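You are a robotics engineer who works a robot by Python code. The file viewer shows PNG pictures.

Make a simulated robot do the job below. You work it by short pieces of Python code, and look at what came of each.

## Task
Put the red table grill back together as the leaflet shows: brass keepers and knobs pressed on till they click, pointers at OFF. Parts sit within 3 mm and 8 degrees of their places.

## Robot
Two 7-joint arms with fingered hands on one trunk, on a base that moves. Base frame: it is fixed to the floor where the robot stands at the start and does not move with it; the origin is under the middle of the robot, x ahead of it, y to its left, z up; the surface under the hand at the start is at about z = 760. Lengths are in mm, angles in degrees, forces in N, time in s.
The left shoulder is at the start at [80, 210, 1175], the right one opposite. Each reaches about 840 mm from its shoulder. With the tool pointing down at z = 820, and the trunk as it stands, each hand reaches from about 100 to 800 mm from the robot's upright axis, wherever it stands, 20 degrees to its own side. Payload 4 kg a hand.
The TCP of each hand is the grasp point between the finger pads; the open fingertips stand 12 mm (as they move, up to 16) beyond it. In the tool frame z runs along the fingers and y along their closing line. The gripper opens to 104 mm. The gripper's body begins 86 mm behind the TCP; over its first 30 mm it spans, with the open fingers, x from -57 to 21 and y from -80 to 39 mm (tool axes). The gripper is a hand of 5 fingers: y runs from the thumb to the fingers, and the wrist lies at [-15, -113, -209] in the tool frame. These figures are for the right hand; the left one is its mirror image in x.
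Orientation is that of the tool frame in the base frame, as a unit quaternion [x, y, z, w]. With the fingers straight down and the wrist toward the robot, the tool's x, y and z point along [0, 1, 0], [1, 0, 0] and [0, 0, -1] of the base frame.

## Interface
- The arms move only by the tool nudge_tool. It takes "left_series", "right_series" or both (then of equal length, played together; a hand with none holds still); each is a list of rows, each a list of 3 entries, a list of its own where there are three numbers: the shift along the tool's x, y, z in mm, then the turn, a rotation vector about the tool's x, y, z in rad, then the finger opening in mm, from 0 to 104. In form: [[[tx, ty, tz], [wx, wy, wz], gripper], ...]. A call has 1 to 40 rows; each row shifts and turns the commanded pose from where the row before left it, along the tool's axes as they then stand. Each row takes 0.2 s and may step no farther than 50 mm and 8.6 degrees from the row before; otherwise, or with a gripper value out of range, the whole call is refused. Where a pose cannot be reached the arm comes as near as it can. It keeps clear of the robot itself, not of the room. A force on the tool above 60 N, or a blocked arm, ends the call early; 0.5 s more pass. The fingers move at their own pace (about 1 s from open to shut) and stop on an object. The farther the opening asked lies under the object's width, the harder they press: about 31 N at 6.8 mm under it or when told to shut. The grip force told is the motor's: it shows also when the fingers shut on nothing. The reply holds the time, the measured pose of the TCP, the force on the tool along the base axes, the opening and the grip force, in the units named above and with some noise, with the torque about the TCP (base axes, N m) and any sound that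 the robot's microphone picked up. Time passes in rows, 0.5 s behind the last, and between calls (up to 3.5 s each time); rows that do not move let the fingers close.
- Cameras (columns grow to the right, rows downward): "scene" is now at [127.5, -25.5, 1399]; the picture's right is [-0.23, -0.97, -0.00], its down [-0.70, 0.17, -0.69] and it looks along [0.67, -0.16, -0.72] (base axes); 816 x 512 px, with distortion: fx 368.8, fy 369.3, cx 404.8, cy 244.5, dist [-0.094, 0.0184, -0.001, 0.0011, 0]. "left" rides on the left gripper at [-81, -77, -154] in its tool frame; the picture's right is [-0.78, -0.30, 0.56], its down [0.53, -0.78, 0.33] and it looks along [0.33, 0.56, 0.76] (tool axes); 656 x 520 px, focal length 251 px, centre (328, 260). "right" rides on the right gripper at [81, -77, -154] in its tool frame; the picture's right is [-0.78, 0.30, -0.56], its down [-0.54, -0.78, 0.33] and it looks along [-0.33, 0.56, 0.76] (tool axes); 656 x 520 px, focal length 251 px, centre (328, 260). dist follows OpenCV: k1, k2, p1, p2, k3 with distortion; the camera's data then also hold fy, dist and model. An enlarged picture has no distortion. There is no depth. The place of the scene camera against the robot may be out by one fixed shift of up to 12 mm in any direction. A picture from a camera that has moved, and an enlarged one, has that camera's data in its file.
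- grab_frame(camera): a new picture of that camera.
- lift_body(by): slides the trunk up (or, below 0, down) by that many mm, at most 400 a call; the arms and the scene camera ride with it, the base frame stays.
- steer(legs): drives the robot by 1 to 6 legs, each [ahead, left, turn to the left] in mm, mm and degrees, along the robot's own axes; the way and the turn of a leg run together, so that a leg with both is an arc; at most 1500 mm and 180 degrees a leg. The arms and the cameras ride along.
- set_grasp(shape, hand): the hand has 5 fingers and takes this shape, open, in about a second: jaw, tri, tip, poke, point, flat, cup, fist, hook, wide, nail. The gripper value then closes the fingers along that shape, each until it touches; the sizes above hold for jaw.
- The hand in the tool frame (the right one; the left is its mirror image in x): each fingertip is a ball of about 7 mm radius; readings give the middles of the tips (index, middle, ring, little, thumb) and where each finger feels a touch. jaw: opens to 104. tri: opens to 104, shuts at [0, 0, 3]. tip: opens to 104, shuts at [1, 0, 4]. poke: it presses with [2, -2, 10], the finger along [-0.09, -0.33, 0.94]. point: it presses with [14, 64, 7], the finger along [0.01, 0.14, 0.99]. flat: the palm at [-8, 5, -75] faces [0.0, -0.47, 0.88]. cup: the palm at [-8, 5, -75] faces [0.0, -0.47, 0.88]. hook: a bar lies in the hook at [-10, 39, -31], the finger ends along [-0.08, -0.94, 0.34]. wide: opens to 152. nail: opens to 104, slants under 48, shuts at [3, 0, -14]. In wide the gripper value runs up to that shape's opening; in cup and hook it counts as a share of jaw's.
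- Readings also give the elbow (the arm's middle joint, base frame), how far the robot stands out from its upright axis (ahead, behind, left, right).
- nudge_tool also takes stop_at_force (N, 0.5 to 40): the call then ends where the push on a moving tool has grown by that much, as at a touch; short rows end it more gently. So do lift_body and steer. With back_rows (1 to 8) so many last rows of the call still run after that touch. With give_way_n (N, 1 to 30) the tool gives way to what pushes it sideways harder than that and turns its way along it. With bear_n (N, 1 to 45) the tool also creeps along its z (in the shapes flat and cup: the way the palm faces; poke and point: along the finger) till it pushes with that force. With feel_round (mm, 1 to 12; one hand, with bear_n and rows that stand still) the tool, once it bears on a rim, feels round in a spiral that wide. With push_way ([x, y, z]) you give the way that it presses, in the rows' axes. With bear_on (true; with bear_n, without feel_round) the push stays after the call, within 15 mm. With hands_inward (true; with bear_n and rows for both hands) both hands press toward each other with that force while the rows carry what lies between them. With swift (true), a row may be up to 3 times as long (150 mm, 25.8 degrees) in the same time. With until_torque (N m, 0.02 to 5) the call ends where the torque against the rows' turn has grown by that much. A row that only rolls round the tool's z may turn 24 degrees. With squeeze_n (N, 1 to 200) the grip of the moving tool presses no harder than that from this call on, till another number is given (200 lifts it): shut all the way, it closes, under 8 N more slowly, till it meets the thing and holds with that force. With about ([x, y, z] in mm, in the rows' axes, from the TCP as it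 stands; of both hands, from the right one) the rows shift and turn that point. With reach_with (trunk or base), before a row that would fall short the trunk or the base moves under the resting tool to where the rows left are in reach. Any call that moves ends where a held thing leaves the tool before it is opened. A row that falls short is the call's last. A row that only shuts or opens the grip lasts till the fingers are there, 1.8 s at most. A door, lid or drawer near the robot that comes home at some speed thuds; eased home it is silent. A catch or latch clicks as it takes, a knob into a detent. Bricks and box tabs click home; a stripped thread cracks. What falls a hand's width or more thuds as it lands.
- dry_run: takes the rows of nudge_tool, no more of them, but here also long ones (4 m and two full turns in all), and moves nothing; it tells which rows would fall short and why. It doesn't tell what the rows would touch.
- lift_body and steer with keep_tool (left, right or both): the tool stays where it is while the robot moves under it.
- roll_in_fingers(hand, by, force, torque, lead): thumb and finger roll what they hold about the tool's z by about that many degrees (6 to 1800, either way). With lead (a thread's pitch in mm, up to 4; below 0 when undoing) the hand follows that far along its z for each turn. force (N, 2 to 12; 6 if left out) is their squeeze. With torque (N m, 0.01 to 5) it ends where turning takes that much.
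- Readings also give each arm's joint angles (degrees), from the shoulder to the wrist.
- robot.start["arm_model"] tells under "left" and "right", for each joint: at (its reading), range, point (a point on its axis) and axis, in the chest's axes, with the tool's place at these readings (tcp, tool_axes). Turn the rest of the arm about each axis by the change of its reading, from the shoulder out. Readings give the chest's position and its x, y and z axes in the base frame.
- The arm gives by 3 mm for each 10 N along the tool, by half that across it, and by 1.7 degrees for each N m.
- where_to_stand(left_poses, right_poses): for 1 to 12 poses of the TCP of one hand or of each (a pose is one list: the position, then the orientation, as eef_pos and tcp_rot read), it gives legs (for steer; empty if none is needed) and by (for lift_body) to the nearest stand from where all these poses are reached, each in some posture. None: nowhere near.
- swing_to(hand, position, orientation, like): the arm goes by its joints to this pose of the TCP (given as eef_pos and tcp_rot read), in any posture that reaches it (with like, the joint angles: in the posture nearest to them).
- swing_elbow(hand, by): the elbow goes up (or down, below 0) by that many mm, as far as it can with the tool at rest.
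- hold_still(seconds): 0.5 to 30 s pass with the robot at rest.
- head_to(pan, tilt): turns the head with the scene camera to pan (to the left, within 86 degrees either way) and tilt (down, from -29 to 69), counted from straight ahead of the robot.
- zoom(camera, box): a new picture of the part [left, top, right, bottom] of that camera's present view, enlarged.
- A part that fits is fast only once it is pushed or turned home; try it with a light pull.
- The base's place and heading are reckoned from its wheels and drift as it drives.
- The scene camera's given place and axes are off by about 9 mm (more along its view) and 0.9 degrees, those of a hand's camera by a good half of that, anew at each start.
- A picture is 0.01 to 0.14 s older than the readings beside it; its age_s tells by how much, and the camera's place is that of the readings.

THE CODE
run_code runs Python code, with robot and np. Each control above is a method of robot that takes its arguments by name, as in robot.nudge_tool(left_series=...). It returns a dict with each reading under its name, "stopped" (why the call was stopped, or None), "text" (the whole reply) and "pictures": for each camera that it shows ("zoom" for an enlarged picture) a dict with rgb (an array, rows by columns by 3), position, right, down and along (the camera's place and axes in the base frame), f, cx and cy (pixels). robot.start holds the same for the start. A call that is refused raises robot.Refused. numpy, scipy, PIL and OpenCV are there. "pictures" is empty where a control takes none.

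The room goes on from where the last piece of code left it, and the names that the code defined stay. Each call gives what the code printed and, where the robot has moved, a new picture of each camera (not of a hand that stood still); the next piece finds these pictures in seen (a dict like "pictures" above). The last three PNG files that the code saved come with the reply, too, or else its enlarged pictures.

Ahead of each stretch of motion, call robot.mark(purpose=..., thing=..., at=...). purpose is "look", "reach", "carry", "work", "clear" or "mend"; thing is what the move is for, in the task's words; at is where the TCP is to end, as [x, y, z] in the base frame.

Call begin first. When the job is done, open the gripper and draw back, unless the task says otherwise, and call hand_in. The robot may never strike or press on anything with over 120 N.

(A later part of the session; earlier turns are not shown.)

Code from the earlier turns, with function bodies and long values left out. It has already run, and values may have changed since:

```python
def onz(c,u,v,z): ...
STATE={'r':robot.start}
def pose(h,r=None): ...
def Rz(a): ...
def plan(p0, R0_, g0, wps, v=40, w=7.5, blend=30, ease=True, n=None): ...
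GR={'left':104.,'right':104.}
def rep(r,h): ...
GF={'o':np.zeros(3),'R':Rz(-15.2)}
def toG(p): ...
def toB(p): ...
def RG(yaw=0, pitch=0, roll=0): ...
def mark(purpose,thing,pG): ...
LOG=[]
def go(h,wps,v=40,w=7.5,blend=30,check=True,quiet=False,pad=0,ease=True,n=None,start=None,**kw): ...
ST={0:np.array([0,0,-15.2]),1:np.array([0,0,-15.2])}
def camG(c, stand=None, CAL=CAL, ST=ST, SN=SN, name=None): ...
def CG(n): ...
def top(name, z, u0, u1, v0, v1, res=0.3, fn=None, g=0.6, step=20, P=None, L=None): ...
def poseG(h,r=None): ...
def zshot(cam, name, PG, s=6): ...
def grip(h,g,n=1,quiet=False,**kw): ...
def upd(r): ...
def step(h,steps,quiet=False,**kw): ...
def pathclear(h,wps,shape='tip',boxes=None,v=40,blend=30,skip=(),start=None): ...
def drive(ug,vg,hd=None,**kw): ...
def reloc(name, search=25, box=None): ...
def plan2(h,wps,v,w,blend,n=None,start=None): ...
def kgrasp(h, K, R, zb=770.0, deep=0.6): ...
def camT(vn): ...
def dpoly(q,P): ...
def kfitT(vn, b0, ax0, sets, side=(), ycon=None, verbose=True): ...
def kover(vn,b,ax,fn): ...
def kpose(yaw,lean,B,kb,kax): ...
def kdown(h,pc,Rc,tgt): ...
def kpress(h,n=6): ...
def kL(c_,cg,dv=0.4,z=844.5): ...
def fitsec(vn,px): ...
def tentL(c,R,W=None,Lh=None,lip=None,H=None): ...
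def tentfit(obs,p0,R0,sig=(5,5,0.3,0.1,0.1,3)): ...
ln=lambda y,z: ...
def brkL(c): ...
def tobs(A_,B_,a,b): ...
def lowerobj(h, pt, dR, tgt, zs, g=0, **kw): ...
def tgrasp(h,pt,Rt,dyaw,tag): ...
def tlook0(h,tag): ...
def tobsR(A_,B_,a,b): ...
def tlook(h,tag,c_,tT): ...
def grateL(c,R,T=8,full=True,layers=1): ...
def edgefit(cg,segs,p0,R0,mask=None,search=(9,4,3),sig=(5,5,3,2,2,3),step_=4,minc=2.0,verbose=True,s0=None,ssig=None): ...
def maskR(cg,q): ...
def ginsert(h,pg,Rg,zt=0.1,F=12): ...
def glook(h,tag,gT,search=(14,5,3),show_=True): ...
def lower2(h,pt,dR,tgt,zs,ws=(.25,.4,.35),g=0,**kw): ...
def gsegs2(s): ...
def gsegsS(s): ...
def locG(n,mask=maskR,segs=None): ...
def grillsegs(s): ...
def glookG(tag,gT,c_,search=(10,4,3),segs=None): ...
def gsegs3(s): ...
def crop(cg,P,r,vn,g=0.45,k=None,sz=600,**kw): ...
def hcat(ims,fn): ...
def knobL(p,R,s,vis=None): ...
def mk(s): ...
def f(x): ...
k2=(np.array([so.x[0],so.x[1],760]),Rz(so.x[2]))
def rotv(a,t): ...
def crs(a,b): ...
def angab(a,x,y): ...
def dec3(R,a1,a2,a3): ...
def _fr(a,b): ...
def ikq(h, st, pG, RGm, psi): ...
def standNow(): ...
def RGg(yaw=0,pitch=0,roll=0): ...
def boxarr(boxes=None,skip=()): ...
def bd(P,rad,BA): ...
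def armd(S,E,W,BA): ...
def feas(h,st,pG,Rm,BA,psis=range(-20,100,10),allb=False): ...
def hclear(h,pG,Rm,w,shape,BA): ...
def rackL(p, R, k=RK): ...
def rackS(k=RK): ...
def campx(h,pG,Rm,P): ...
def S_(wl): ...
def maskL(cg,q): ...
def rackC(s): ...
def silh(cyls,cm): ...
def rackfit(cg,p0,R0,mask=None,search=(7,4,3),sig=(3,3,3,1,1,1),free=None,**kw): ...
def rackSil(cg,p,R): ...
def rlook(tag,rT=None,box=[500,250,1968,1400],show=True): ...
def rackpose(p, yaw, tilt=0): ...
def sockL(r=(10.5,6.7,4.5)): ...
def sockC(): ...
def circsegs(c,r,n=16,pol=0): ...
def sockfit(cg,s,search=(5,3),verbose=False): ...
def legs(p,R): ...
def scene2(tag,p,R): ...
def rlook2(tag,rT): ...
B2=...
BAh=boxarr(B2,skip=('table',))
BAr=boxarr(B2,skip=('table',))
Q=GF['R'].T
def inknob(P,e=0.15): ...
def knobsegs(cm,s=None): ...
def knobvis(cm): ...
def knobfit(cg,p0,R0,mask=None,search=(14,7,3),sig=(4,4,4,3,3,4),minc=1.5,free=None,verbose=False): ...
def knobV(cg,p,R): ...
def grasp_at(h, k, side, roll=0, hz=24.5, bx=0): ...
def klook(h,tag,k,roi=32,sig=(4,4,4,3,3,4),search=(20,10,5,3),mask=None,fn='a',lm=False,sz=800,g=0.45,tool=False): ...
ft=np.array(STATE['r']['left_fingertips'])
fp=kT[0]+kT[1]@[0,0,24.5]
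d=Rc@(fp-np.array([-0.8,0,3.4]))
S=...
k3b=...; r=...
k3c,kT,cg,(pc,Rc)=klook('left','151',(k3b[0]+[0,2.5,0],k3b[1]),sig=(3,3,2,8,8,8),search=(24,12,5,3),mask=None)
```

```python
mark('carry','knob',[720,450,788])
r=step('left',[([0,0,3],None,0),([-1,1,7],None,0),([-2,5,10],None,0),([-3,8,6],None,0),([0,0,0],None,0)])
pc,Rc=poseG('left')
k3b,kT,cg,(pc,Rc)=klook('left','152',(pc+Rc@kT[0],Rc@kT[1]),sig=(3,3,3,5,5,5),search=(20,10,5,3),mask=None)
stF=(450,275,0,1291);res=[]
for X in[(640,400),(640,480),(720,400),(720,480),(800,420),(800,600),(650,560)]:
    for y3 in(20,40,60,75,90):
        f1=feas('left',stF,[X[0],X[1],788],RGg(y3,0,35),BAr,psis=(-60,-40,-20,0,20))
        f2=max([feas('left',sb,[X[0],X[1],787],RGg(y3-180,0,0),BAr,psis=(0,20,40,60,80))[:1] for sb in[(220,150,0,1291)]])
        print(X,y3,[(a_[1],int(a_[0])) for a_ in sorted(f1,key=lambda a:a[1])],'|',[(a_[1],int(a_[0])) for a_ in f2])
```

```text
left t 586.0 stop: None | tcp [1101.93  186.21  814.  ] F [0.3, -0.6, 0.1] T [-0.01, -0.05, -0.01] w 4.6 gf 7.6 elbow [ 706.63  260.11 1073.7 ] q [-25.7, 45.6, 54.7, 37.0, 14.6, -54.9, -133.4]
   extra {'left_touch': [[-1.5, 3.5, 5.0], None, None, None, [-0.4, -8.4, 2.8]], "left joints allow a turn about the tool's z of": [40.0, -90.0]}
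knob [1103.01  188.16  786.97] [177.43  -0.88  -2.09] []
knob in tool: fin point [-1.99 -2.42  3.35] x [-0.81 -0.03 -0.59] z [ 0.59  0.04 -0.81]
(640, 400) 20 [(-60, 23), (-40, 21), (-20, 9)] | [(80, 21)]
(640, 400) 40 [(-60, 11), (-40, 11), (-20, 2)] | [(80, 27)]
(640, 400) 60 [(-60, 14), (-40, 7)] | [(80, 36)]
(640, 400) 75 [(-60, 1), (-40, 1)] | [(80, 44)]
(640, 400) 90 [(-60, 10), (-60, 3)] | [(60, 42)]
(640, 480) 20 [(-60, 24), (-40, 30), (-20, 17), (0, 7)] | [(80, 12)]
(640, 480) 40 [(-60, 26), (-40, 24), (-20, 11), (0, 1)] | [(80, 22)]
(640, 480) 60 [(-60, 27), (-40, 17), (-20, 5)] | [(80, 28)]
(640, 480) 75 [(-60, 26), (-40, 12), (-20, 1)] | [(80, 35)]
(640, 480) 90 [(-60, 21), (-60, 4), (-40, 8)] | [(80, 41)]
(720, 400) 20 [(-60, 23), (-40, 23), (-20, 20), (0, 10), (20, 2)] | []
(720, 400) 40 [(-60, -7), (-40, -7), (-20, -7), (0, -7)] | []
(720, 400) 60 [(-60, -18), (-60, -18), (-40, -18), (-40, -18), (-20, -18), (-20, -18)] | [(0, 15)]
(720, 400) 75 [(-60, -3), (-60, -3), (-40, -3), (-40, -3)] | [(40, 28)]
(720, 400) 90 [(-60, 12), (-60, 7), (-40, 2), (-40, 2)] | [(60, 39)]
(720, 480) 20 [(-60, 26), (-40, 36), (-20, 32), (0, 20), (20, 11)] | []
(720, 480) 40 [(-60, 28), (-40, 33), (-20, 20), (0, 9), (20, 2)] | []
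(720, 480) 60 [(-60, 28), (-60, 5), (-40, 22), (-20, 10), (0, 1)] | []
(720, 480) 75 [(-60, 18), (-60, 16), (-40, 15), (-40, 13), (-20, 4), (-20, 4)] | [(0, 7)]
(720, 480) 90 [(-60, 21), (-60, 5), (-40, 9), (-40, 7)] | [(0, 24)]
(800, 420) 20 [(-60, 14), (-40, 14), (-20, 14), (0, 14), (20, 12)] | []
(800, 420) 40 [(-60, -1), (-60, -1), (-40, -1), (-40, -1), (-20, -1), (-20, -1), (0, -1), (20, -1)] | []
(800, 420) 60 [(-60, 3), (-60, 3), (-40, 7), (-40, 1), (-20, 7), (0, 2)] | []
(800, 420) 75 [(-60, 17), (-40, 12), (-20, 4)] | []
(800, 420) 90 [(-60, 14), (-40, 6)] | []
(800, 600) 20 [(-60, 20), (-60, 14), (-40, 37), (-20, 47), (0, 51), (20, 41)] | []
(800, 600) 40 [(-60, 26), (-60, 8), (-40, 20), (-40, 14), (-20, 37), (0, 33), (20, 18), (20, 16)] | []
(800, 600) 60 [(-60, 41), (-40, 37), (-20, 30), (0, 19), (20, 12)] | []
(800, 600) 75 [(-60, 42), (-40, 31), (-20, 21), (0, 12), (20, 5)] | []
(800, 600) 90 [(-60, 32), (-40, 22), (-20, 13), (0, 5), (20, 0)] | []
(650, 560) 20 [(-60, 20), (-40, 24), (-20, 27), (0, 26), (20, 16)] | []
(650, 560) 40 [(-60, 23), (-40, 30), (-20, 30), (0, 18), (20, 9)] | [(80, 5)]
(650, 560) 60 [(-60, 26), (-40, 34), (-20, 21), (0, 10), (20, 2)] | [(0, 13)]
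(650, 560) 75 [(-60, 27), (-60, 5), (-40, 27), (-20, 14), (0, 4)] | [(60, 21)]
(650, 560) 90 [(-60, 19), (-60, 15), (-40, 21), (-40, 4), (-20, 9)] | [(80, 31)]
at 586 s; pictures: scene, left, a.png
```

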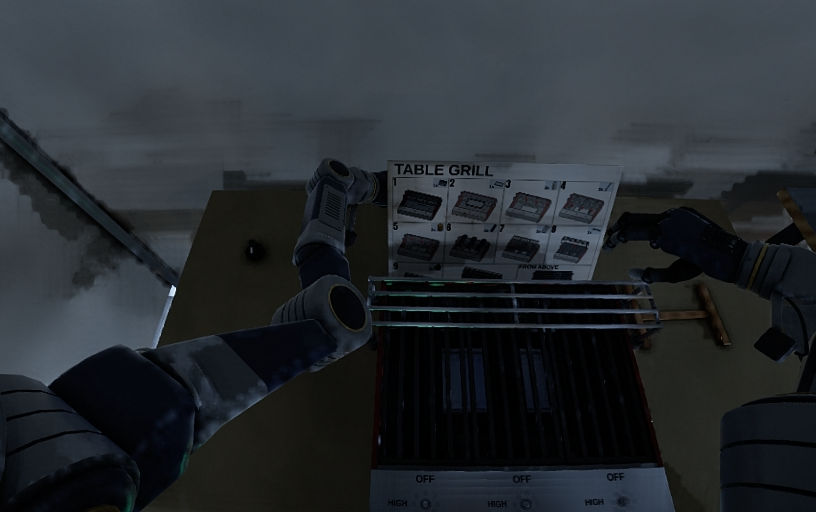

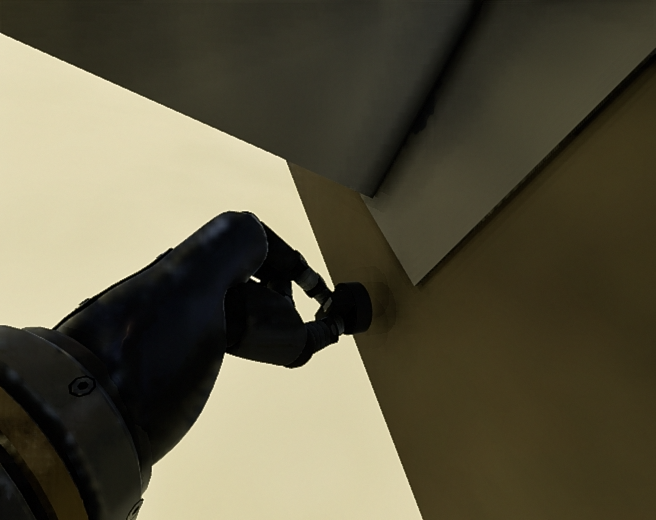

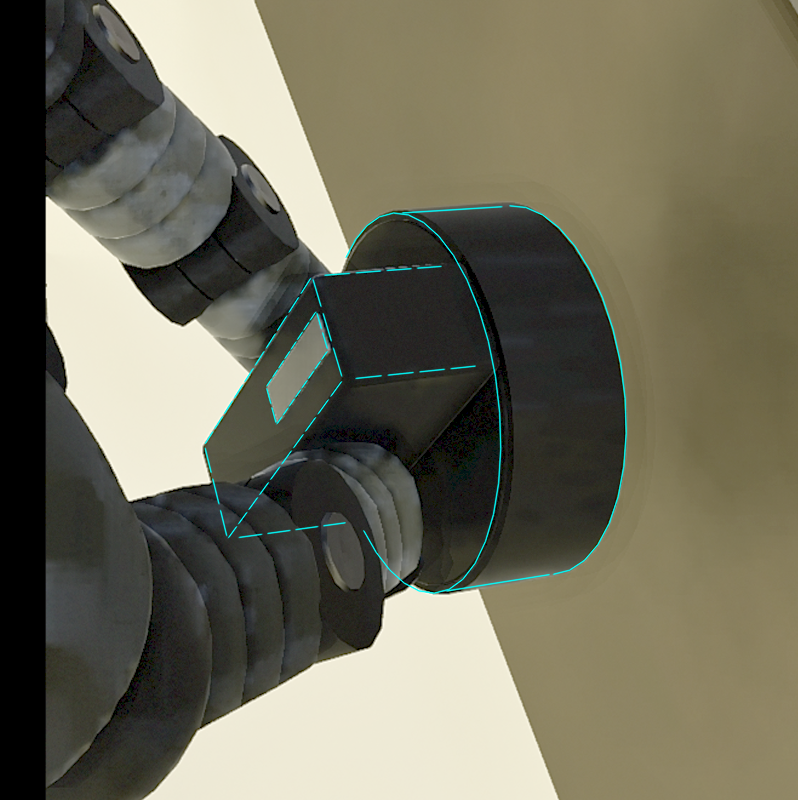

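```python
stN=standNow();print(stN)
top('S142',760,440,800,260,680,res=0.5,fn='a',g=0.5,step=40)
for X in[(620,440),(680,440),(620,490),(680,490),(740,470)]:
    for y3 in(10,30,50):
        f1=feas('left',stN,[X[0],X[1],788],RGg(y3,0,35),BAr,psis=(-60,-40,-20,0,20))
        f2=feas('right',stN,[X[0],X[1],787],RGg(y3,0,0),BAr,psis=(-40,-20,0,20,40))
        print(X,y3,hclear('left',[X[0],X[1],788],RGg(y3,0,35),20,'tip',BAh),[(a_[1],int(a_[0])) for a_ in sorted(f1,key=lambda a:a[1])],'| R',[(a_[1],int(a_[0]),a_[2][0]) for a_ in sorted(f2,key=lambda a:a[1])])
print(STATE['r']['right_joint angles'])
f2=feas('left',stN,[983.2,513.6,787],RGg(103.8),BAr,psis=(-60,-40,-20,0,20,40));print([(a_[1],int(a_[0]),a_[3]) for a_ in sorted(f2,key=lambda a:a[1])])
```

```text
(np.float64(451.27211767908165), np.float64(153.87985402098042), np.float64(0.17278716565883467), np.float64(1290.1))
(620, 440) 10 (38.7, 'front') [(-60, 17), (-40, 19), (-20, 21), (0, 13)] | R [(-40, 20, 68), (-20, 3, -104), (0, 15, -92), (20, 26, -81), (40, 34, -72)]
(620, 440) 30 (29.2, 'wallL') [(-60, 20), (-40, 25), (-20, 27), (0, 16), (20, 7)] | R [(-40, 27, 61), (-20, 0, 72), (0, 17, -90), (20, 32, -72), (40, 43, -61)]
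(620, 440) 50 (36.5, 'sock738_1') [(-60, 23), (-40, 30), (-20, 22), (0, 11), (20, 3)] | R [(-40, 32, 59), (-20, 6, 71), (0, 15, -86), (20, 26, -63), (40, 38, -50)]
(680, 440) 10 (39.2, 'wallL') [(-60, 19), (-40, 23), (-20, 26), (0, 27), (20, 26)] | R [(-40, 20, 76), (-40, 3, -104), (-20, 11, -96), (0, 22, -85), (20, 33, -74), (40, 39, -65)]
(680, 440) 30 (29.2, 'wallL') [(-60, 23), (-40, 30), (-20, 35), (0, 27), (20, 17)] | R [(-40, 27, 70), (-20, 8, -99), (0, 25, -82), (20, 33, -65), (40, 44, -54)]
(680, 440) 50 (22.4, 'sock738_1') [(-60, 26), (-40, 31), (-20, 27), (0, 15), (20, 7)] | R [(-40, 31, 69), (-20, 8, -99), (-20, 4, 81), (0, 24, -77), (20, 28, -56), (40, 27, -44)]
(620, 490) 10 (88.7, 'front') [(-60, 12), (-40, 12), (-20, 6)] | R [(-40, 11, 82), (-40, 9, -98), (-20, 11, -96), (0, 14, -92), (20, 14, -89), (40, 14, -86), (40, 10, 94)]
(620, 490) 30 (79.2, 'wallL') [(-60, 17), (-40, 20), (-20, 21), (0, 22), (20, 21)] | R [(-40, 17, 74), (-40, 1, -106), (-20, 8, -99), (0, 17, -90), (20, 26, -81), (40, 33, -74), (40, 1, 106)]
(620, 490) 50 (78.4, 'sock738_1') [(-60, 21), (-40, 27), (-20, 31), (0, 27), (20, 17)] | R [(-40, 22, 71), (-20, 7, -100), (0, 21, -86), (20, 34, -73), (40, 43, -64)]
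(680, 490) 10 (89.2, 'wallL') [(-60, 17), (-40, 20), (-20, 22), (0, 23), (20, 22)] | R [(-40, 13, -91), (-40, 10, 89), (-20, 13, -89), (0, 13, -85), (20, 13, -82), (40, 13, -79), (40, 6, 101)]
(680, 490) 30 (69.5, 'sock738_1') [(-60, 22), (-40, 27), (-20, 32), (0, 33), (20, 31)] | R [(-40, 17, 82), (-40, 9, -98), (-20, 16, -91), (0, 24, -83), (20, 33, -74), (40, 33, -67)]
(680, 490) 50 (71.8, 'sock738_1') [(-60, 25), (-60, 2), (-40, 34), (-20, 40), (0, 27), (20, 17)] | R [(-40, 21, 81), (-40, 8, -99), (-20, 16, -91), (0, 28, -79), (20, 40, -67), (40, 41, -58)]
(740, 470) 10 (64.8, 'sock738_1') [(-60, 22), (-40, 29), (-20, 33), (0, 35), (20, 33)] | R [(-40, 19, -88), (-40, 13, 92), (-20, 21, -83), (0, 21, -78), (20, 21, -73), (40, 21, -69)]
(740, 470) 30 (37.8, 'sock738_1') [(-60, 25), (-40, 35), (-20, 42), (0, 39), (20, 28)] | R [(-40, 18, 87), (-40, 14, -93), (-20, 22, -85), (0, 32, -75), (20, 36, -65), (40, 36, -58)]
(740, 470) 50 (44.3, 'racklg1') [(-60, 20), (-60, 14), (-40, 36), (-20, 35), (0, 23), (20, 14), (20, 1)] | R [(-40, 19, 88), (-40, 15, -92), (-20, 24, -83), (0, 36, -71), (20, 33, -58), (40, 18, -49)]
[-68.4, -34.4, 107.3, 109.8, 92.7, -85.5, -57.7]
[(-60, 37, (56.9, 'rackin')), (-40, 37, (54.3, 'rackin')), (-20, 34, (76.9, 'rackin')), (0, 29, (111.4, 'rackin')), (20, 26, (142.5, 'rackin')), (40, 25, (151.9, 'leaf23'))]
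at 586 s; pictures: a.png
```

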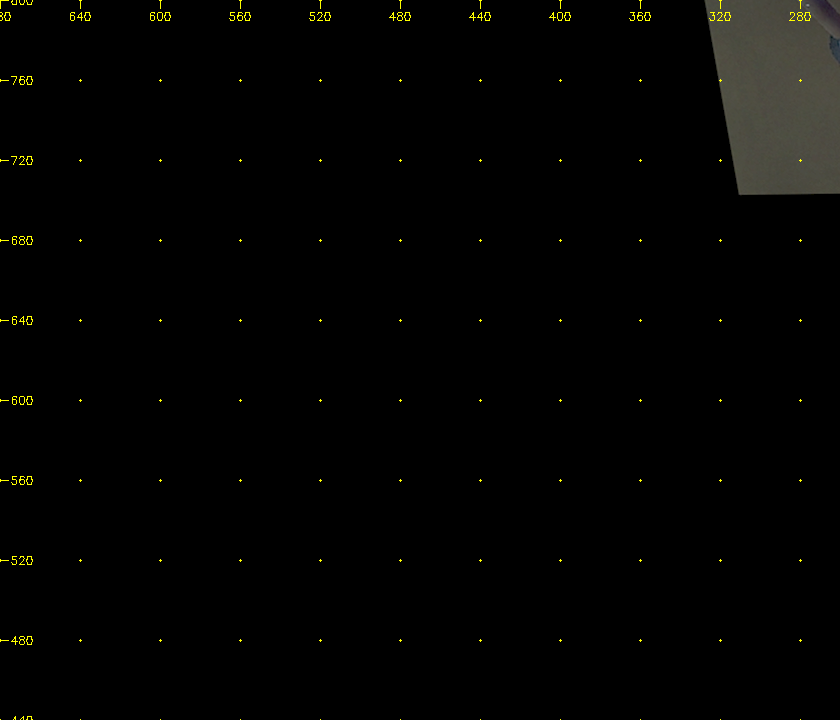

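```python
def prof(h,st,p,Rm,psis=(-60,-30,0,30,60)):
    d={}
    for a_ in feas(h,st,p,Rm,BAr,psis=psis): d.setdefault(a_[1],int(a_[0]))
    return [d.get(k,'-') for k in psis]
for st in[(u,v,0,z) for u in(160,200,250) for v in(120,200,270) for z in(1291,1350)]:
    print(st,'k2@-130',prof('left',st,[516,-130,958],RGg(-90)),'k@0',prof('left',st,[516,0,958],RGg(0)),'k@130',prof('left',st,[516,130,958],RGg(0)),'pick1',prof('left',st,[729.4,605,787],RGg(-67.4)),'pickX',prof('left',st,[680,470,787],RGg(-55)))
img=robot.grab_frame(camera='scene')['pictures']['scene'];img['cam']='scene';c_=camG(img,max(ST))
print([onz(c_,*q,780).round() for q in[(137,487),(165,487),(178,415)]])
```

```text
(160, 120, 0, 1291) k2@-130 [23, 31, 35, 44, 58] k@0 [11, 23, 17, 10, 12] k@130 [14, 30, 20, 12, 14] pick1 ['-', '-', '-', '-', '-'] pickX [32, 32, 36, 41, 41]
(160, 120, 0, 1350) k2@-130 [24, 34, 44, 52, 61] k@0 [16, 29, 27, 19, 20] k@130 [18, 37, 32, 24, 23] pick1 ['-', '-', '-', '-', '-'] pickX [23, 23, 23, 23, 23]
(160, 200, 0, 1291) k2@-130 [29, 37, 45, 45, 45] k@0 [7, 13, 20, 13, 15] k@130 [12, 33, 17, 9, 11] pick1 ['-', '-', '-', '-', '-'] pickX [33, 33, 39, 49, 51]
(160, 200, 0, 1350) k2@-130 [32, 38, 38, 38, 38] k@0 [12, 14, 28, 22, 23] k@130 [17, 40, 27, 19, 20] pick1 ['-', '-', '-', '-', '-'] pickX [38, 38, 38, 38, 38]
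(160, 270, 0, 1291) k2@-130 [11, 11, 11, 11, 11] k@0 [9, 19, 25, 20, 22] k@130 [10, 20, 18, 10, 12] pick1 [7, 7, 7, 7, 7] pickX [36, 37, 43, 54, 55]
(160, 270, 0, 1350) k2@-130 ['-', '-', '-', '-', '-'] k@0 [11, 20, 33, 28, 29] k@130 [15, 25, 27, 19, 20] pick1 ['-', '-', '-', '-', '-'] pickX [45, 45, 45, 45, 45]
(200, 120, 0, 1291) k2@-130 [15, 26, 34, 43, 57] k@0 [11, 27, 14, 5, 7] k@130 [14, 25, 17, 8, 8] pick1 ['-', '-', '-', '-', '-'] pickX [26, 26, 32, 42, 39]
(200, 120, 0, 1350) k2@-130 [15, 26, 43, 52, 65] k@0 [16, 34, 23, 15, 15] k@130 [18, 32, 29, 19, 18] pick1 ['-', '-', '-', '-', '-'] pickX [37, 37, 37, 37, 37]
(200, 200, 0, 1291) k2@-130 [21, 31, 43, 50, 53] k@0 [8, 14, 16, 9, 11] k@130 [13, 30, 14, 5, 6] pick1 [4, 4, 4, 4, 4] pickX [28, 28, 35, 47, 40]
(200, 200, 0, 1350) k2@-130 [23, 32, 47, 47, 47] k@0 [13, 17, 24, 18, 19] k@130 [17, 39, 24, 15, 15] pick1 ['-', '-', '-', '-', '-'] pickX [38, 39, 45, 50, 46]
(200, 270, 0, 1291) k2@-130 [26, 26, 26, 26, 26] k@0 [3, 13, 21, 16, 17] k@130 [11, 23, 14, 6, 8] pick1 [30, 30, 30, 30, 30] pickX [32, 33, 40, 50, 44]
(200, 270, 0, 1350) k2@-130 [14, 14, 14, 14, 14] k@0 [8, 14, 29, 24, 25] k@130 [15, 29, 23, 15, 16] pick1 [3, 3, 3, 3, 3] pickX [41, 43, 50, 56, 50]
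(250, 120, 0, 1291) k2@-130 [9, 16, 33, 42, 56] k@0 [12, 26, 9, '-', 1] k@130 [14, 21, 12, 1, 1] pick1 ['-', '-', '-', '-', '-'] pickX [21, 20, 27, 33, 25]
(250, 120, 0, 1350) k2@-130 [13, 19, 43, 51, 64] k@0 [17, 34, 18, 9, 10] k@130 [17, 28, 24, 13, 11] pick1 ['-', '-', '-', '-', '-'] pickX [31, 31, 36, 39, 32]
(250, 200, 0, 1291) k2@-130 [11, 22, 42, 49, 60] k@0 [8, 15, 12, 4, 6] k@130 [13, 27, 9, '-', '-'] pick1 [25, 24, 27, 32, 32] pickX [23, 24, 32, 28, 25]
(250, 200, 0, 1350) k2@-130 [13, 23, 42, 55, 55] k@0 [13, 19, 20, 12, 14] k@130 [18, 35, 19, 9, 9] pick1 [6, 6, 6, 6, 6] pickX [33, 34, 41, 34, 30]
(250, 270, 0, 1291) k2@-130 [21, 28, 37, 37, 37] k@0 [4, 7, 17, 11, 12] k@130 [11, 26, 9, 0, 2] pick1 [23, 22, 27, 36, 45] pickX [28, 30, 38, 27, 31]
(250, 270, 0, 1350) k2@-130 [25, 28, 28, 28, 28] k@0 [9, 8, 24, 19, 20] k@130 [16, 33, 18, 9, 10] pick1 [31, 31, 31, 31, 31] pickX [37, 39, 47, 32, 34]
[array([502., 618., 780.]), array([506., 568., 780.]), array([624., 579., 780.])]
at 586 s; pictures: none, as the robot has not moved
```

```python
B2['knob2']=([963,493,760],[1003,534,791]);B2['knob1']=([709,585,760],[750,625,791]);B2['block']=([498,563,760],[630,622,800])
BAr=boxarr(B2,skip=('table',));BAh=BAr
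def knobpose(p,yaw,kT):
    Rt=Rz(yaw)@kT[1].T;return np.array(p,float)-Rt@kT[0],GF['R']@Rt
def armpath(h,wl,psis=(-75,-60,-40,-20,0),st=None,blend=30,start=None):
    p,R=start or pose(h);seq=plan(p,R,GR[h],[(toB(a[0]),a[1],a[2]) for a in wl],25,5,blend);out={}
    for psi in psis:
        m=(999,);mg=999
        for pp,RR,g in seq:
            s=[a_ for a_ in ikq(h,st or standNow(),toG(pp),Q@RR,psi) if a_[1][5]<0]
            if not s: mg=-1;continue
            mg=min(mg,s[0][0]);m=min(m,(*armd(*s[0][2:],BAr),toG(pp).round().tolist()))
        out[psi]=(int(mg),m)
    return out
wl=[(*knobpose(p,yw,kT),0) for p,yw in[((1085,330,820),185),((1000,440,840),215),((880,500,840),255),((760,495,820),290),((690,480,785),310),((690,480,772),310)]]
for k,v in armpath('left',wl).items(): print(k,v)
print(pathclear('left',wl,'tip',boxes=B2,skip=('table',)))
rows=plan2('left',wl,32,6.5,40);print(len(rows),robot.dry_run(left_series=rows)['text'].split('\n')[0])
```

```text
-75 (9, (33.1, 'rackin', [1101.0, 194.0, 816.0]))
-60 (14, (23.8, 'rackin', [1101.0, 194.0, 816.0]))
-40 (18, (24.9, 'rackin', [1101.0, 194.0, 816.0]))
-20 (20, (40.3, 'rackin', [1101.0, 194.0, 816.0]))
0 (27, (60.9, 'leaf22', [1101.0, 194.0, 816.0]))
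((32.8, 'leaf20', [15.0, -64.0, -146.0]), [1101.0, 191.0, 815.0])
27 every row is in reach
at 586 s; pictures: scene
```

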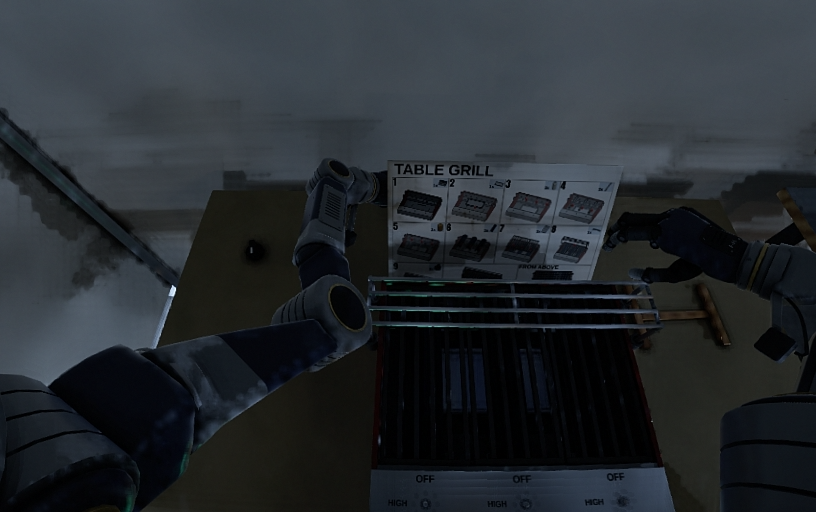

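```python
mark('carry','knob',[690,480,788])
r=go('left',wl,v=32,w=6.5,blend=40)
pc,Rc=poseG('left')
k3b,kT,cg,(pc,Rc)=klook('left','153',(pc+Rc@kT[0],Rc@kT[1]),sig=(3,3,3,5,5,5),search=(20,10,5,3),mask=None)
```

```text
left t 593.4 stop: None | tcp [692.95 480.72 800.9 ] F [0.5, 0.2, 0.0] T [0.03, 0.01, -0.01] w 3.6 gf 7.6 elbow [ 387.13  370.11 1027.7 ] q [-1.1, -24.5, -9.5, 100.3, -56.4, -81.0, 52.0]
   extra {'left_touch': [[-1.4, 5.1, 4.8], None, None, None, [-1.0, -7.0, 3.6]], "left joints allow a turn about the tool's z of": [130.0, -50.0]}
knob [691.99 478.35 771.27] [-46.39  -0.32   0.18] []
knob in tool: fin point [-2.81 -1.69  3.88] x [-0.81  0.03 -0.59] z [ 0.59  0.04 -0.81]
at 593 s; pictures: scene, left, a.png
```

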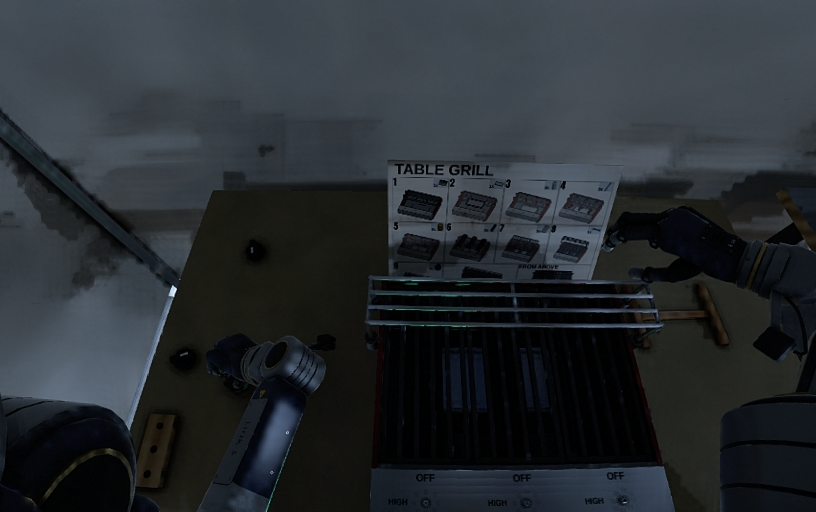

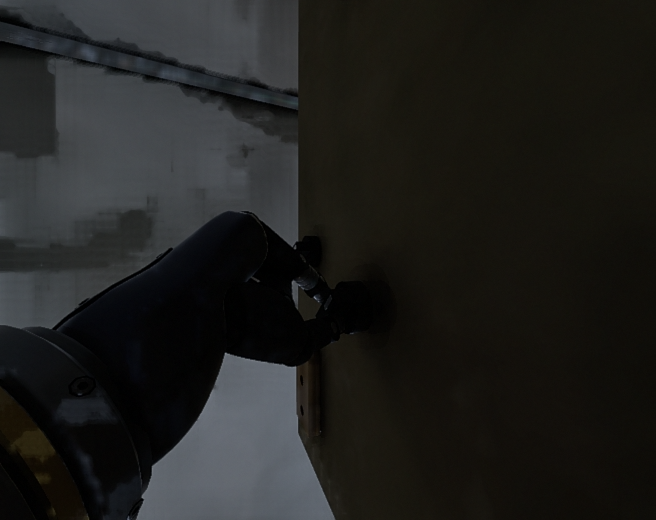

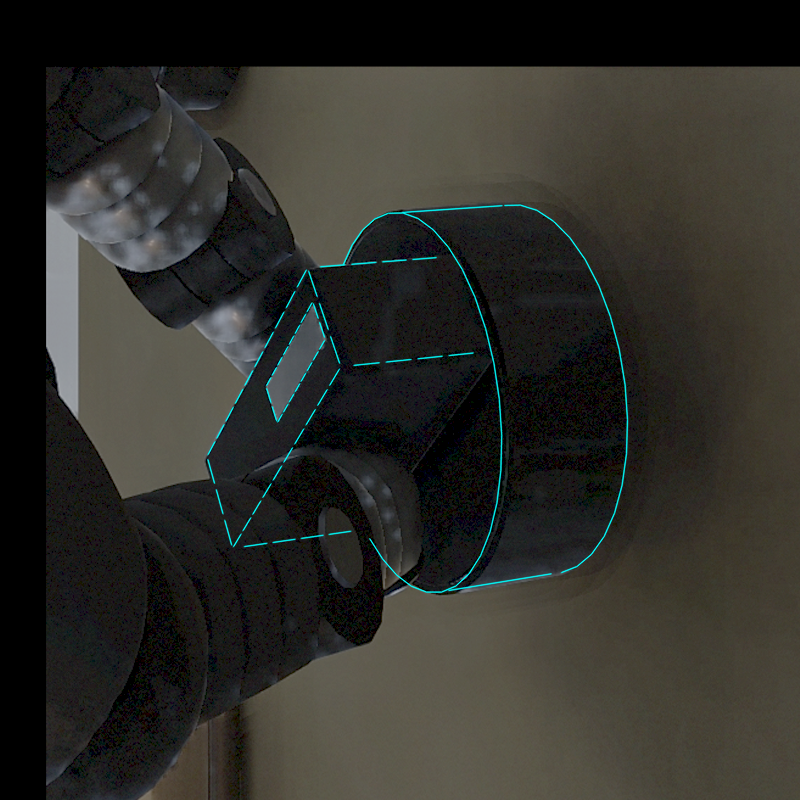

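```python
r=step('left',[([0,0,-3],None,0),([0,0,-3],None,0),([0,0,-2.5],None,0),([0,0,-2],None,0),([0,0,-1.5],None,0),([0,0,-1.5],None,0),([0,0,-1.5],None,0)],stop_at_force=2.5)
print(r.get('heard'))
if r['stopped']:
    mark('clear','knob',[693,481,830])
    r=step('left',[([0,0,0],None,30),([0,0,0],None,30),([0,0,4],None,30),([0,0,10],None,30),([3,0,14],None,34),([6,0,12],None,40)])
    r=upd(robot.set_grasp(shape='tri',hand='left'));GR['left']=104.;LOG.append(r['text'])
    k3n,kT,cg,(pc,Rc)=klook('left','154',(np.array([k3b[0][0],k3b[0][1],760]),Rz(-46.4)),sig=(3,3,2,.5,.5,5),search=(20,10,5,3),mask=maskL)
    zshot('scene','S154k2',np.array([[983+a,513+b,z] for a in(-35,35) for b in(-35,35) for z in(760,795)]),6)
    k2=knobfit(CG('S154k2'),*k2,sig=(3,3,.01,.01,.01,3),search=(10,5,3),minc=1.0,verbose=True)
```

```text
left t 595.5 stop: stopped in row 7 (left hand): the force on the tool changed by as much as was asked; the commanded pose now lies on the row's line, as far along as the tool got | tcp [692.59 479.61 788.4 ] F [-0.3, -1.3, 0.9] T [0.05, 0.03, 0.0] w 3.9 gf 8.0 elbow [ 387.81  369.86 1022.5 ] q [-1.0, -23.9, -9.4, 97.6, -56.6, -79.6, 53.9]
   extra {'left_touch': [[-0.8, 5.2, 5.0], None, None, None, [-0.1, -7.1, 2.5]], "left joints allow a turn about the tool's z of": [190.0, -60.0], 'stopped in row 7 (left hand)': "the force on the tool changed by as much as was asked; the commanded pose now lies on the row's line, as far along as the tool got"}
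None
left t 597.9 stop: None | tcp [700.41 480.03 826.7 ] F [0.3, -0.6, 0.0] T [-0.01, 0.03, 0.04] w 38.2 gf 0.1 elbow [ 390.49  368.54 1023.3 ] q [-0.8, -23.3, -9.8, 104.9, -55.7, -84.2, 47.3]
   extra {"left joints allow a turn about the tool's z of": [120.0, -50.0]}
knob [691.31 479.54 759.66] [-47.24   0.1   -0.61] []
knob in tool: fin point [-20.49 -10.02  38.57] x [-0.81  0.01 -0.58] z [ 0.58  0.05 -0.81]
knob [982.73 513.75 760.  ] [-166.61   -0.      0.  ] []
at 599 s; pictures: scene, left, a.png
```

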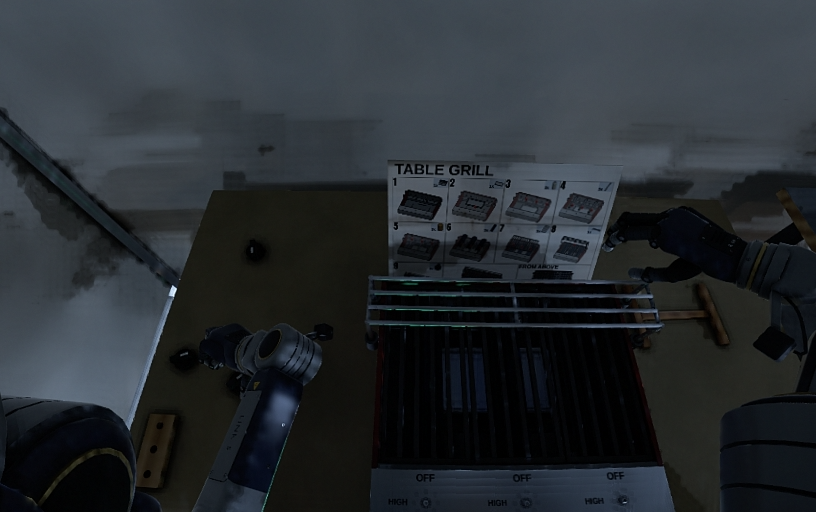

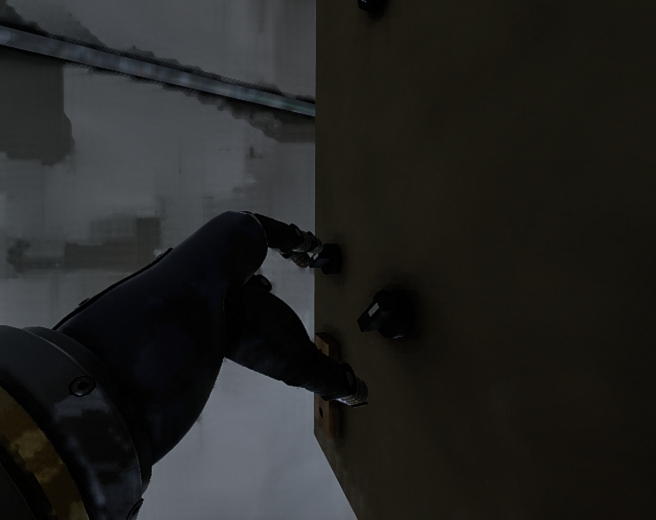

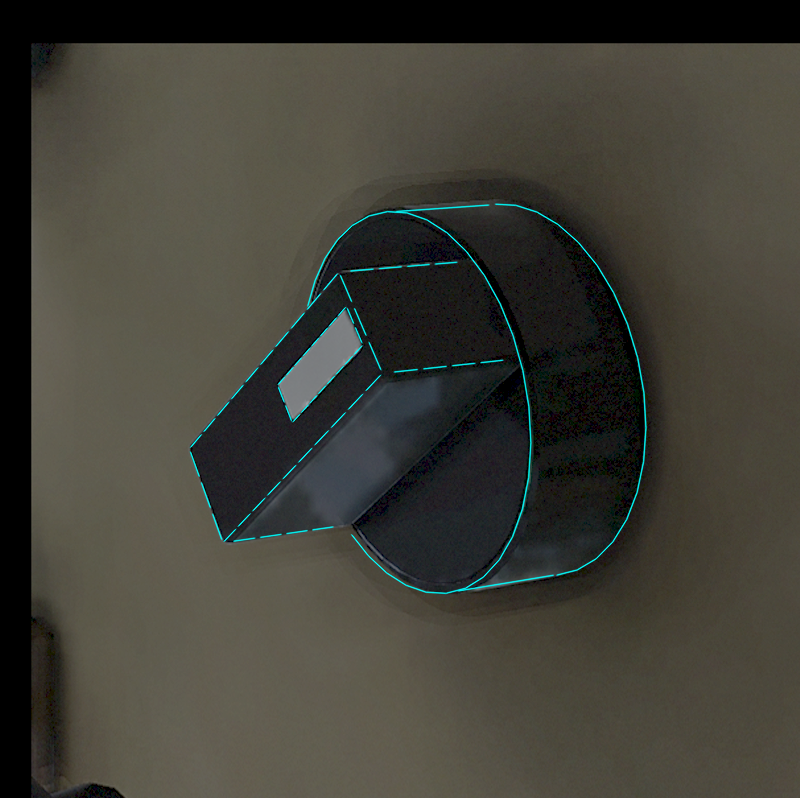

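```python
B2['knob3']=([671,459,760],[712,500,791]);BAr=boxarr(B2,skip=('table',));BAh=BAr
pk,Rk_=grasp_at('left',k2,-1,0,hz=24,bx=-0.3);print(pk)
wl=[((850,505,848),RG(75,0,17),60),(pk+[-12,0,42],Rk_,32),(pk+[0,0,28],Rk_,28)]
print(pathclear('left',wl,'tri',boxes=B2,skip=('table',)))
for k,v in armpath('left',wl,psis=(-60,-30,0)).items(): print(k,v)
mark('reach','knob',pk)
r=go('left',wl,v=36,w=7,blend=30)
k2b,kT,cg,(pc,Rc)=klook('left','155',k2,sig=(4,4,2,.3,.3,3),mask=maskL);print(np.array(STATE['r']['left_fingertips']))
```

```text
[982.44 513.68 787.5 ]
((13.5, 'knob2', [0.0, -21.0, 3.0]), [982.0, 514.0, 816.0])
-60 (19, (29.0, 'rackin', [819.0, 500.0, 844.0]))
-30 (20, (41.1, 'rackin', [911.0, 509.0, 839.0]))
0 (17, (61.8, 'rackin', [707.0, 482.0, 828.0]))
left t 601.9 stop: None | tcp [984.24 514.9  816.9 ] F [-1.2, -0.1, 0.2] T [0.01, -0.03, 0.0] w 28.9 gf 0.1 elbow [ 693.18  375.94 1042.6 ] q [3.8, 37.4, 0.8, 46.0, -37.0, -89.8, 100.9]
   extra {"left joints allow a turn about the tool's z of": [190.0, -30.0]}
knob [984.86 513.69 761.08] [-165.57   -0.37    0.81] []
knob in tool: fin point [-1.64 -0.22 30.48] x [ 1.   -0.02 -0.01] z [-0.01  0.01 -1.  ]
[[ -8.   20.4   4.2]
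 [  9.   21.4   3.9]
 [ 25.   -6.8 -55.5]
 [ 35.6  -8.3 -62.1]
 [ -0.3 -22.8   3.4]]
at 602 s; pictures: scene, left, a.png
```

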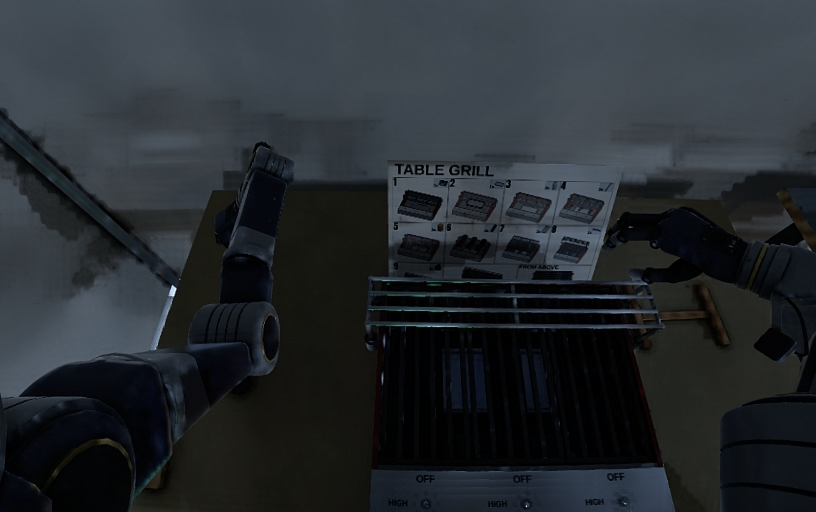

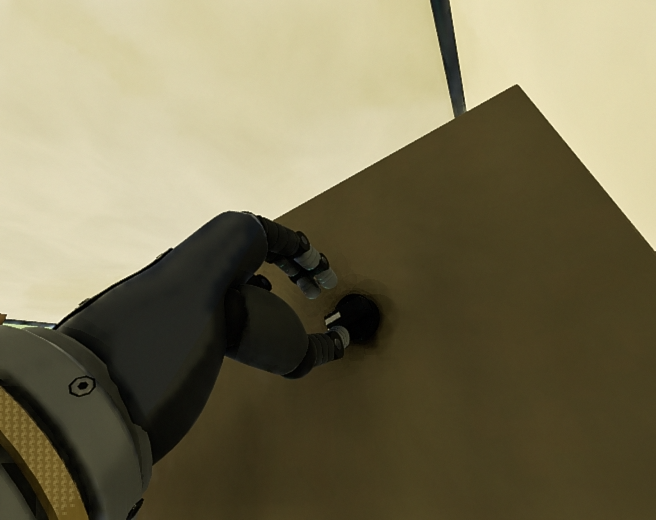

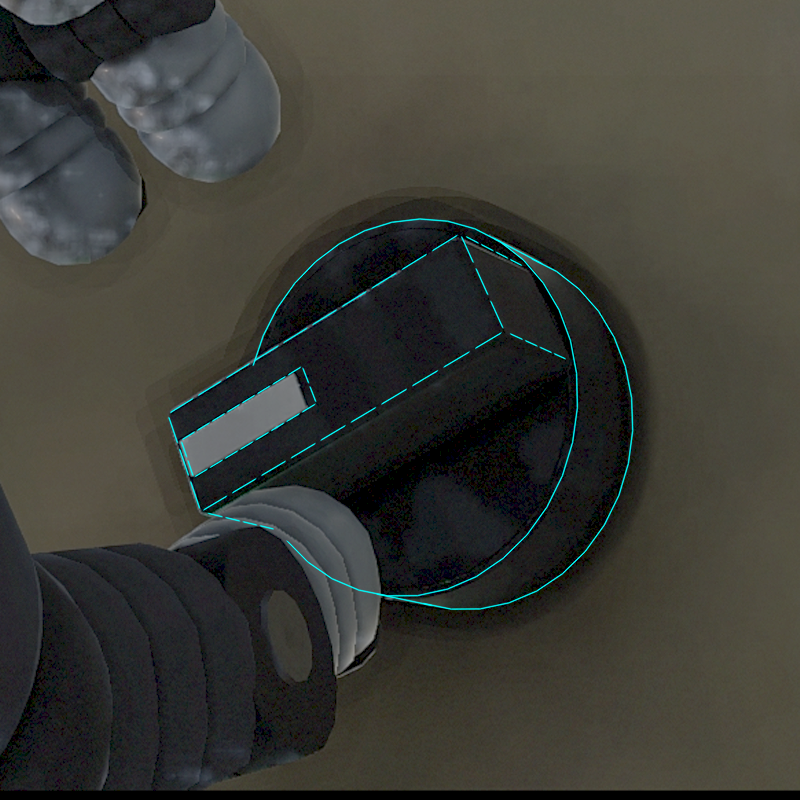

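```python
fp=kT[0]+kT[1]@[0,0,24.5];d=Rc@(fp-np.array([0.2,-1.3,3.0]));print(d)
S=[(np.array([d[0]*a_,d[1]*a_,d[2]*b_]),Rz(1.0*a_) if a_ else None,g_) for a_,b_,g_ in[(.5,.2,28),(.5,.35,28),(0,.28,24),(0,.12,24),(0,.05,24)]]
r=step('left',S,stop_at_force=4)
r=grip('left',0,squeeze_n=12)
kT=(np.array([0.2,-2,3.0+24.5]),np.diag([1,-1,-1.]));pc,Rc=poseG('left')
k2b,kT,cg,(pc,Rc)=klook('left','156',(pc+Rc@kT[0],Rc@kT[1]),sig=(3,3,3,3,3,5),search=(24,12,5,3),mask=maskL)
```

```text
[  1.61   1.47 -27.48]
left t 604.3 stop: None | tcp [986.52 515.24 790.4 ] F [-0.3, -0.2, 0.5] T [-0.01, 0.04, -0.01] w 24.6 gf 0.0 elbow [ 702.55  376.72 1045.5 ] q [3.9, 39.1, 1.0, 38.1, -37.3, -85.3, 105.3]
   extra {"left joints allow a turn about the tool's z of": [180.0, -20.0]}
left t 605.8 stop: None | tcp [986.32 514.78 790.2 ] F [-0.3, -0.2, 0.4] T [0.0, 0.03, 0.0] w 6.8 gf 12.0 elbow [ 702.55  376.72 1045.5 ] q [3.9, 39.1, 1.0, 38.1, -37.3, -85.3, 105.3]
   extra {'left_mean force': [0.0, -0.08, 0.25], 'left_touch': [[-8.3, 4.9, 4.5], [8.5, 4.2, 3.8], None, None, [-0.7, -8.3, 3.1]], 'right_mean force': [0.08, 0.02, 0.15], "left joints allow a turn about the tool's z of": [180.0, -20.0]}
   tips [[-8.2, 8.6, 4.2], [8.3, 7.5, 3.6], [25.0, -7.2, -60.1], [36.4, -6.8, -65.9], [-0.2, -12.8, 3.0]]
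knob [985.96 510.13 762.2 ] [-165.43   -1.5     4.44] []
knob in tool: fin point [-0.47 -2.86  2.45] x [ 1.   -0.01 -0.03] z [-0.03  0.08 -1.  ]
at 606 s; pictures: scene, left, a.png
```

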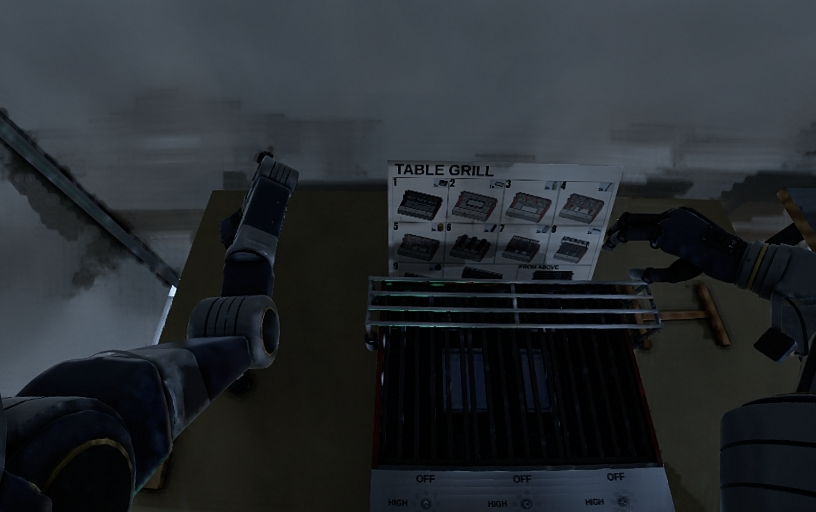

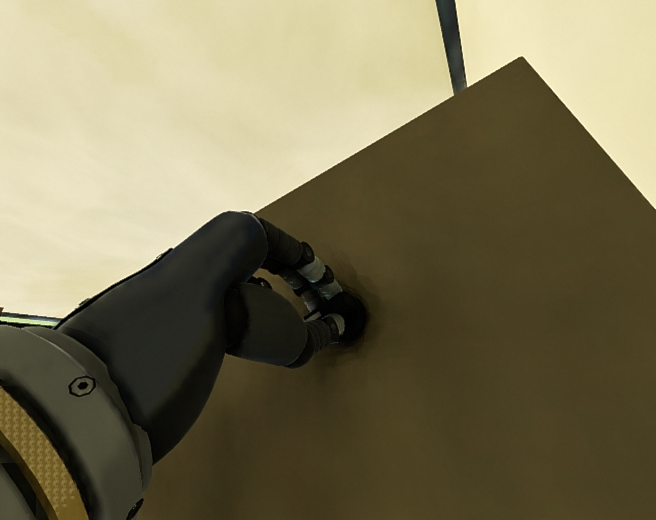

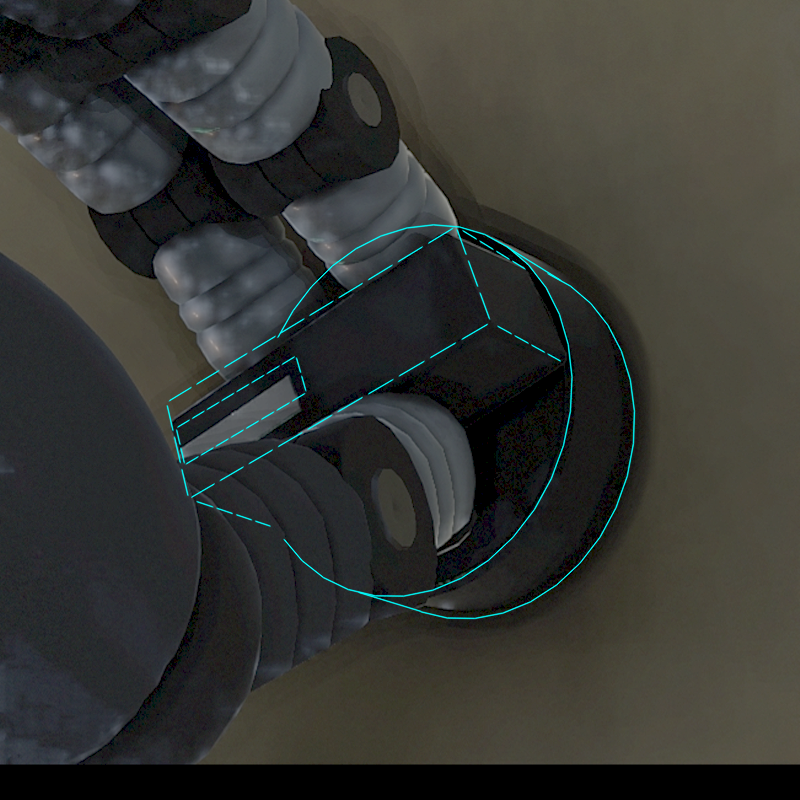

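```python
mark('carry','knob',[516,-130,954])
r=step('left',[([0,0,3],None,0),([0,0,8],None,0),([0,0,9],None,0),([0,0,5],None,0)])
if r['left_touch'][4] is not None:
    r=upd(robot.lift_body(by=55));LOG.append(r['text']);print(r['stopped'])
    drive(238,262)
    rep(STATE['r'],'left');print(standNow(),poseG('right')[0])
    reloc('S157');Q=GF['R'].T;print(standNow())
```

```text
left t 607.1 stop: None | tcp [986.41 513.98 814.5 ] F [0.0, 0.2, -0.4] T [0.0, 0.04, -0.01] w 6.5 gf 11.9 elbow [ 699.07  375.79 1041.9 ] q [3.8, 38.4, 1.1, 44.2, -37.2, -89.6, 102.1]
   extra {'left_touch': [[-9.6, 3.7, 3.9], [9.0, 4.3, 3.5], None, None, [0.1, -7.9, 2.7]], "left joints allow a turn about the tool's z of": [190.0, -30.0]}
None
drove [-209.2  103.9   -0.5] None at [236.95 261.64   0.  ] 0.36967353373257694 None
left t 610.7 stop: None | tcp [774.43 617.06 868.3 ] F [0.3, -0.5, -0.1] T [0.03, -0.01, 0.02] w 6.2 gf 11.7 elbow [ 486.29  484.85 1101.9 ] q [4.0, 38.5, 0.8, 44.0, -36.7, -89.7, 102.5]
   extra {"left joints allow a turn about the tool's z of": [190.0, -30.0], 'left_mean force': [0.0, -0.08, 0.25], 'right_mean force': [0.08, 0.02, 0.15], 'stopped in row 9 (left hand)': "the force on the tool changed by as much as was asked; the commanded pose now lies on the row's line, as far along as the tool got", 'heard': 'snap', 'stopped in row 17 (left hand)': 'the held thing left the tool; the commanded pose is now the measured one', 'stopped in row 7 (left hand)': "the force on the tool changed by as much as was asked; the commanded pose now lies on the row's line, as far along as the tool got", 'stopped in row 2 (left hand)': 'the held thing left the tool; the commanded pose is now the measured one', 'stopped in row 3 (left hand)': "the force on the tool changed by as much as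 was asked; the commanded pose now lies on the row's line, as far along as the tool got", 'stopped in row 6 (left hand)': "the force on the tool changed by as much as was asked; the commanded pose now lies on the row's line, as far along as the tool got", "right joints allow a turn about the tool's z of": [320.0, -110.0], 'stopped in row 8 (right hand)': "the force on the tool changed by as much as was asked; the commanded pose now lies on the row's line, as far along as the tool got", 'stopped in row 5 (right hand)': "the force on the tool changed by as much as was asked; the commanded pose now lies on the row's line, as far along as the tool got", 'stopped in row 3 (right hand)': "the force on the tool changed by as much as was asked; the commanded pose now lies on the row's line, as far along as the tool got", 'taken': '', 'stopped in row 9 (right hand)': "the force on the tool changed by as much as was asked; the commanded pose now lies on the row's line, as far along as the tool got", 'stopped in row 11 (left hand)': "the force on the tool changed by as much as was asked; the commanded pose now lies on the row's line, as far along as the tool got", 'stopped in row 10 (left hand)': "the force on the tool changed by as much as was asked; the commanded pose now lies on the row's line, as far along as the tool got", 'stopped in row 6 (right hand)': "the force on the tool changed by as much as was asked; the commanded pose now lies on the row's line, as far along as the tool got", 'stopped in row 10 (right hand)': "the force on the tool changed by as much as was asked; the commanded pose now lies on the row's line, as far along as the tool got", 'stopped in row 12 (right hand)': "the force on the tool changed by as much as was asked; the commanded pose now lies on the row's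 line, as far along as the tool got", 'stopped in row 12 (left hand)': "the force on the tool changed by as much as was asked; the commanded pose now lies on the row's line, as far along as the tool got", 'left_touch': [[-9.0, 5.0, 3.6], [9.5, 4.1, 4.3], None, None, [-0.5, -7.0, 2.7]]}
(np.float64(239.29322396972006), np.float64(259.11539279831186), np.float64(0.1019231895994976), np.float64(1346.5)) [ 611.56  -47.41 1098.2 ]
reloc 38 marks; median px 0.15 robot [238.1 261.6   0. ] drift [ 1.2 -0.   0. ] 0.27
(np.float64(240.45679966626156), np.float64(259.07782914448285), np.float64(-0.16542911934674992), np.float64(1346.4999999999998))
at 611 s; pictures: scene, right, left, 2449_zoom.png
```

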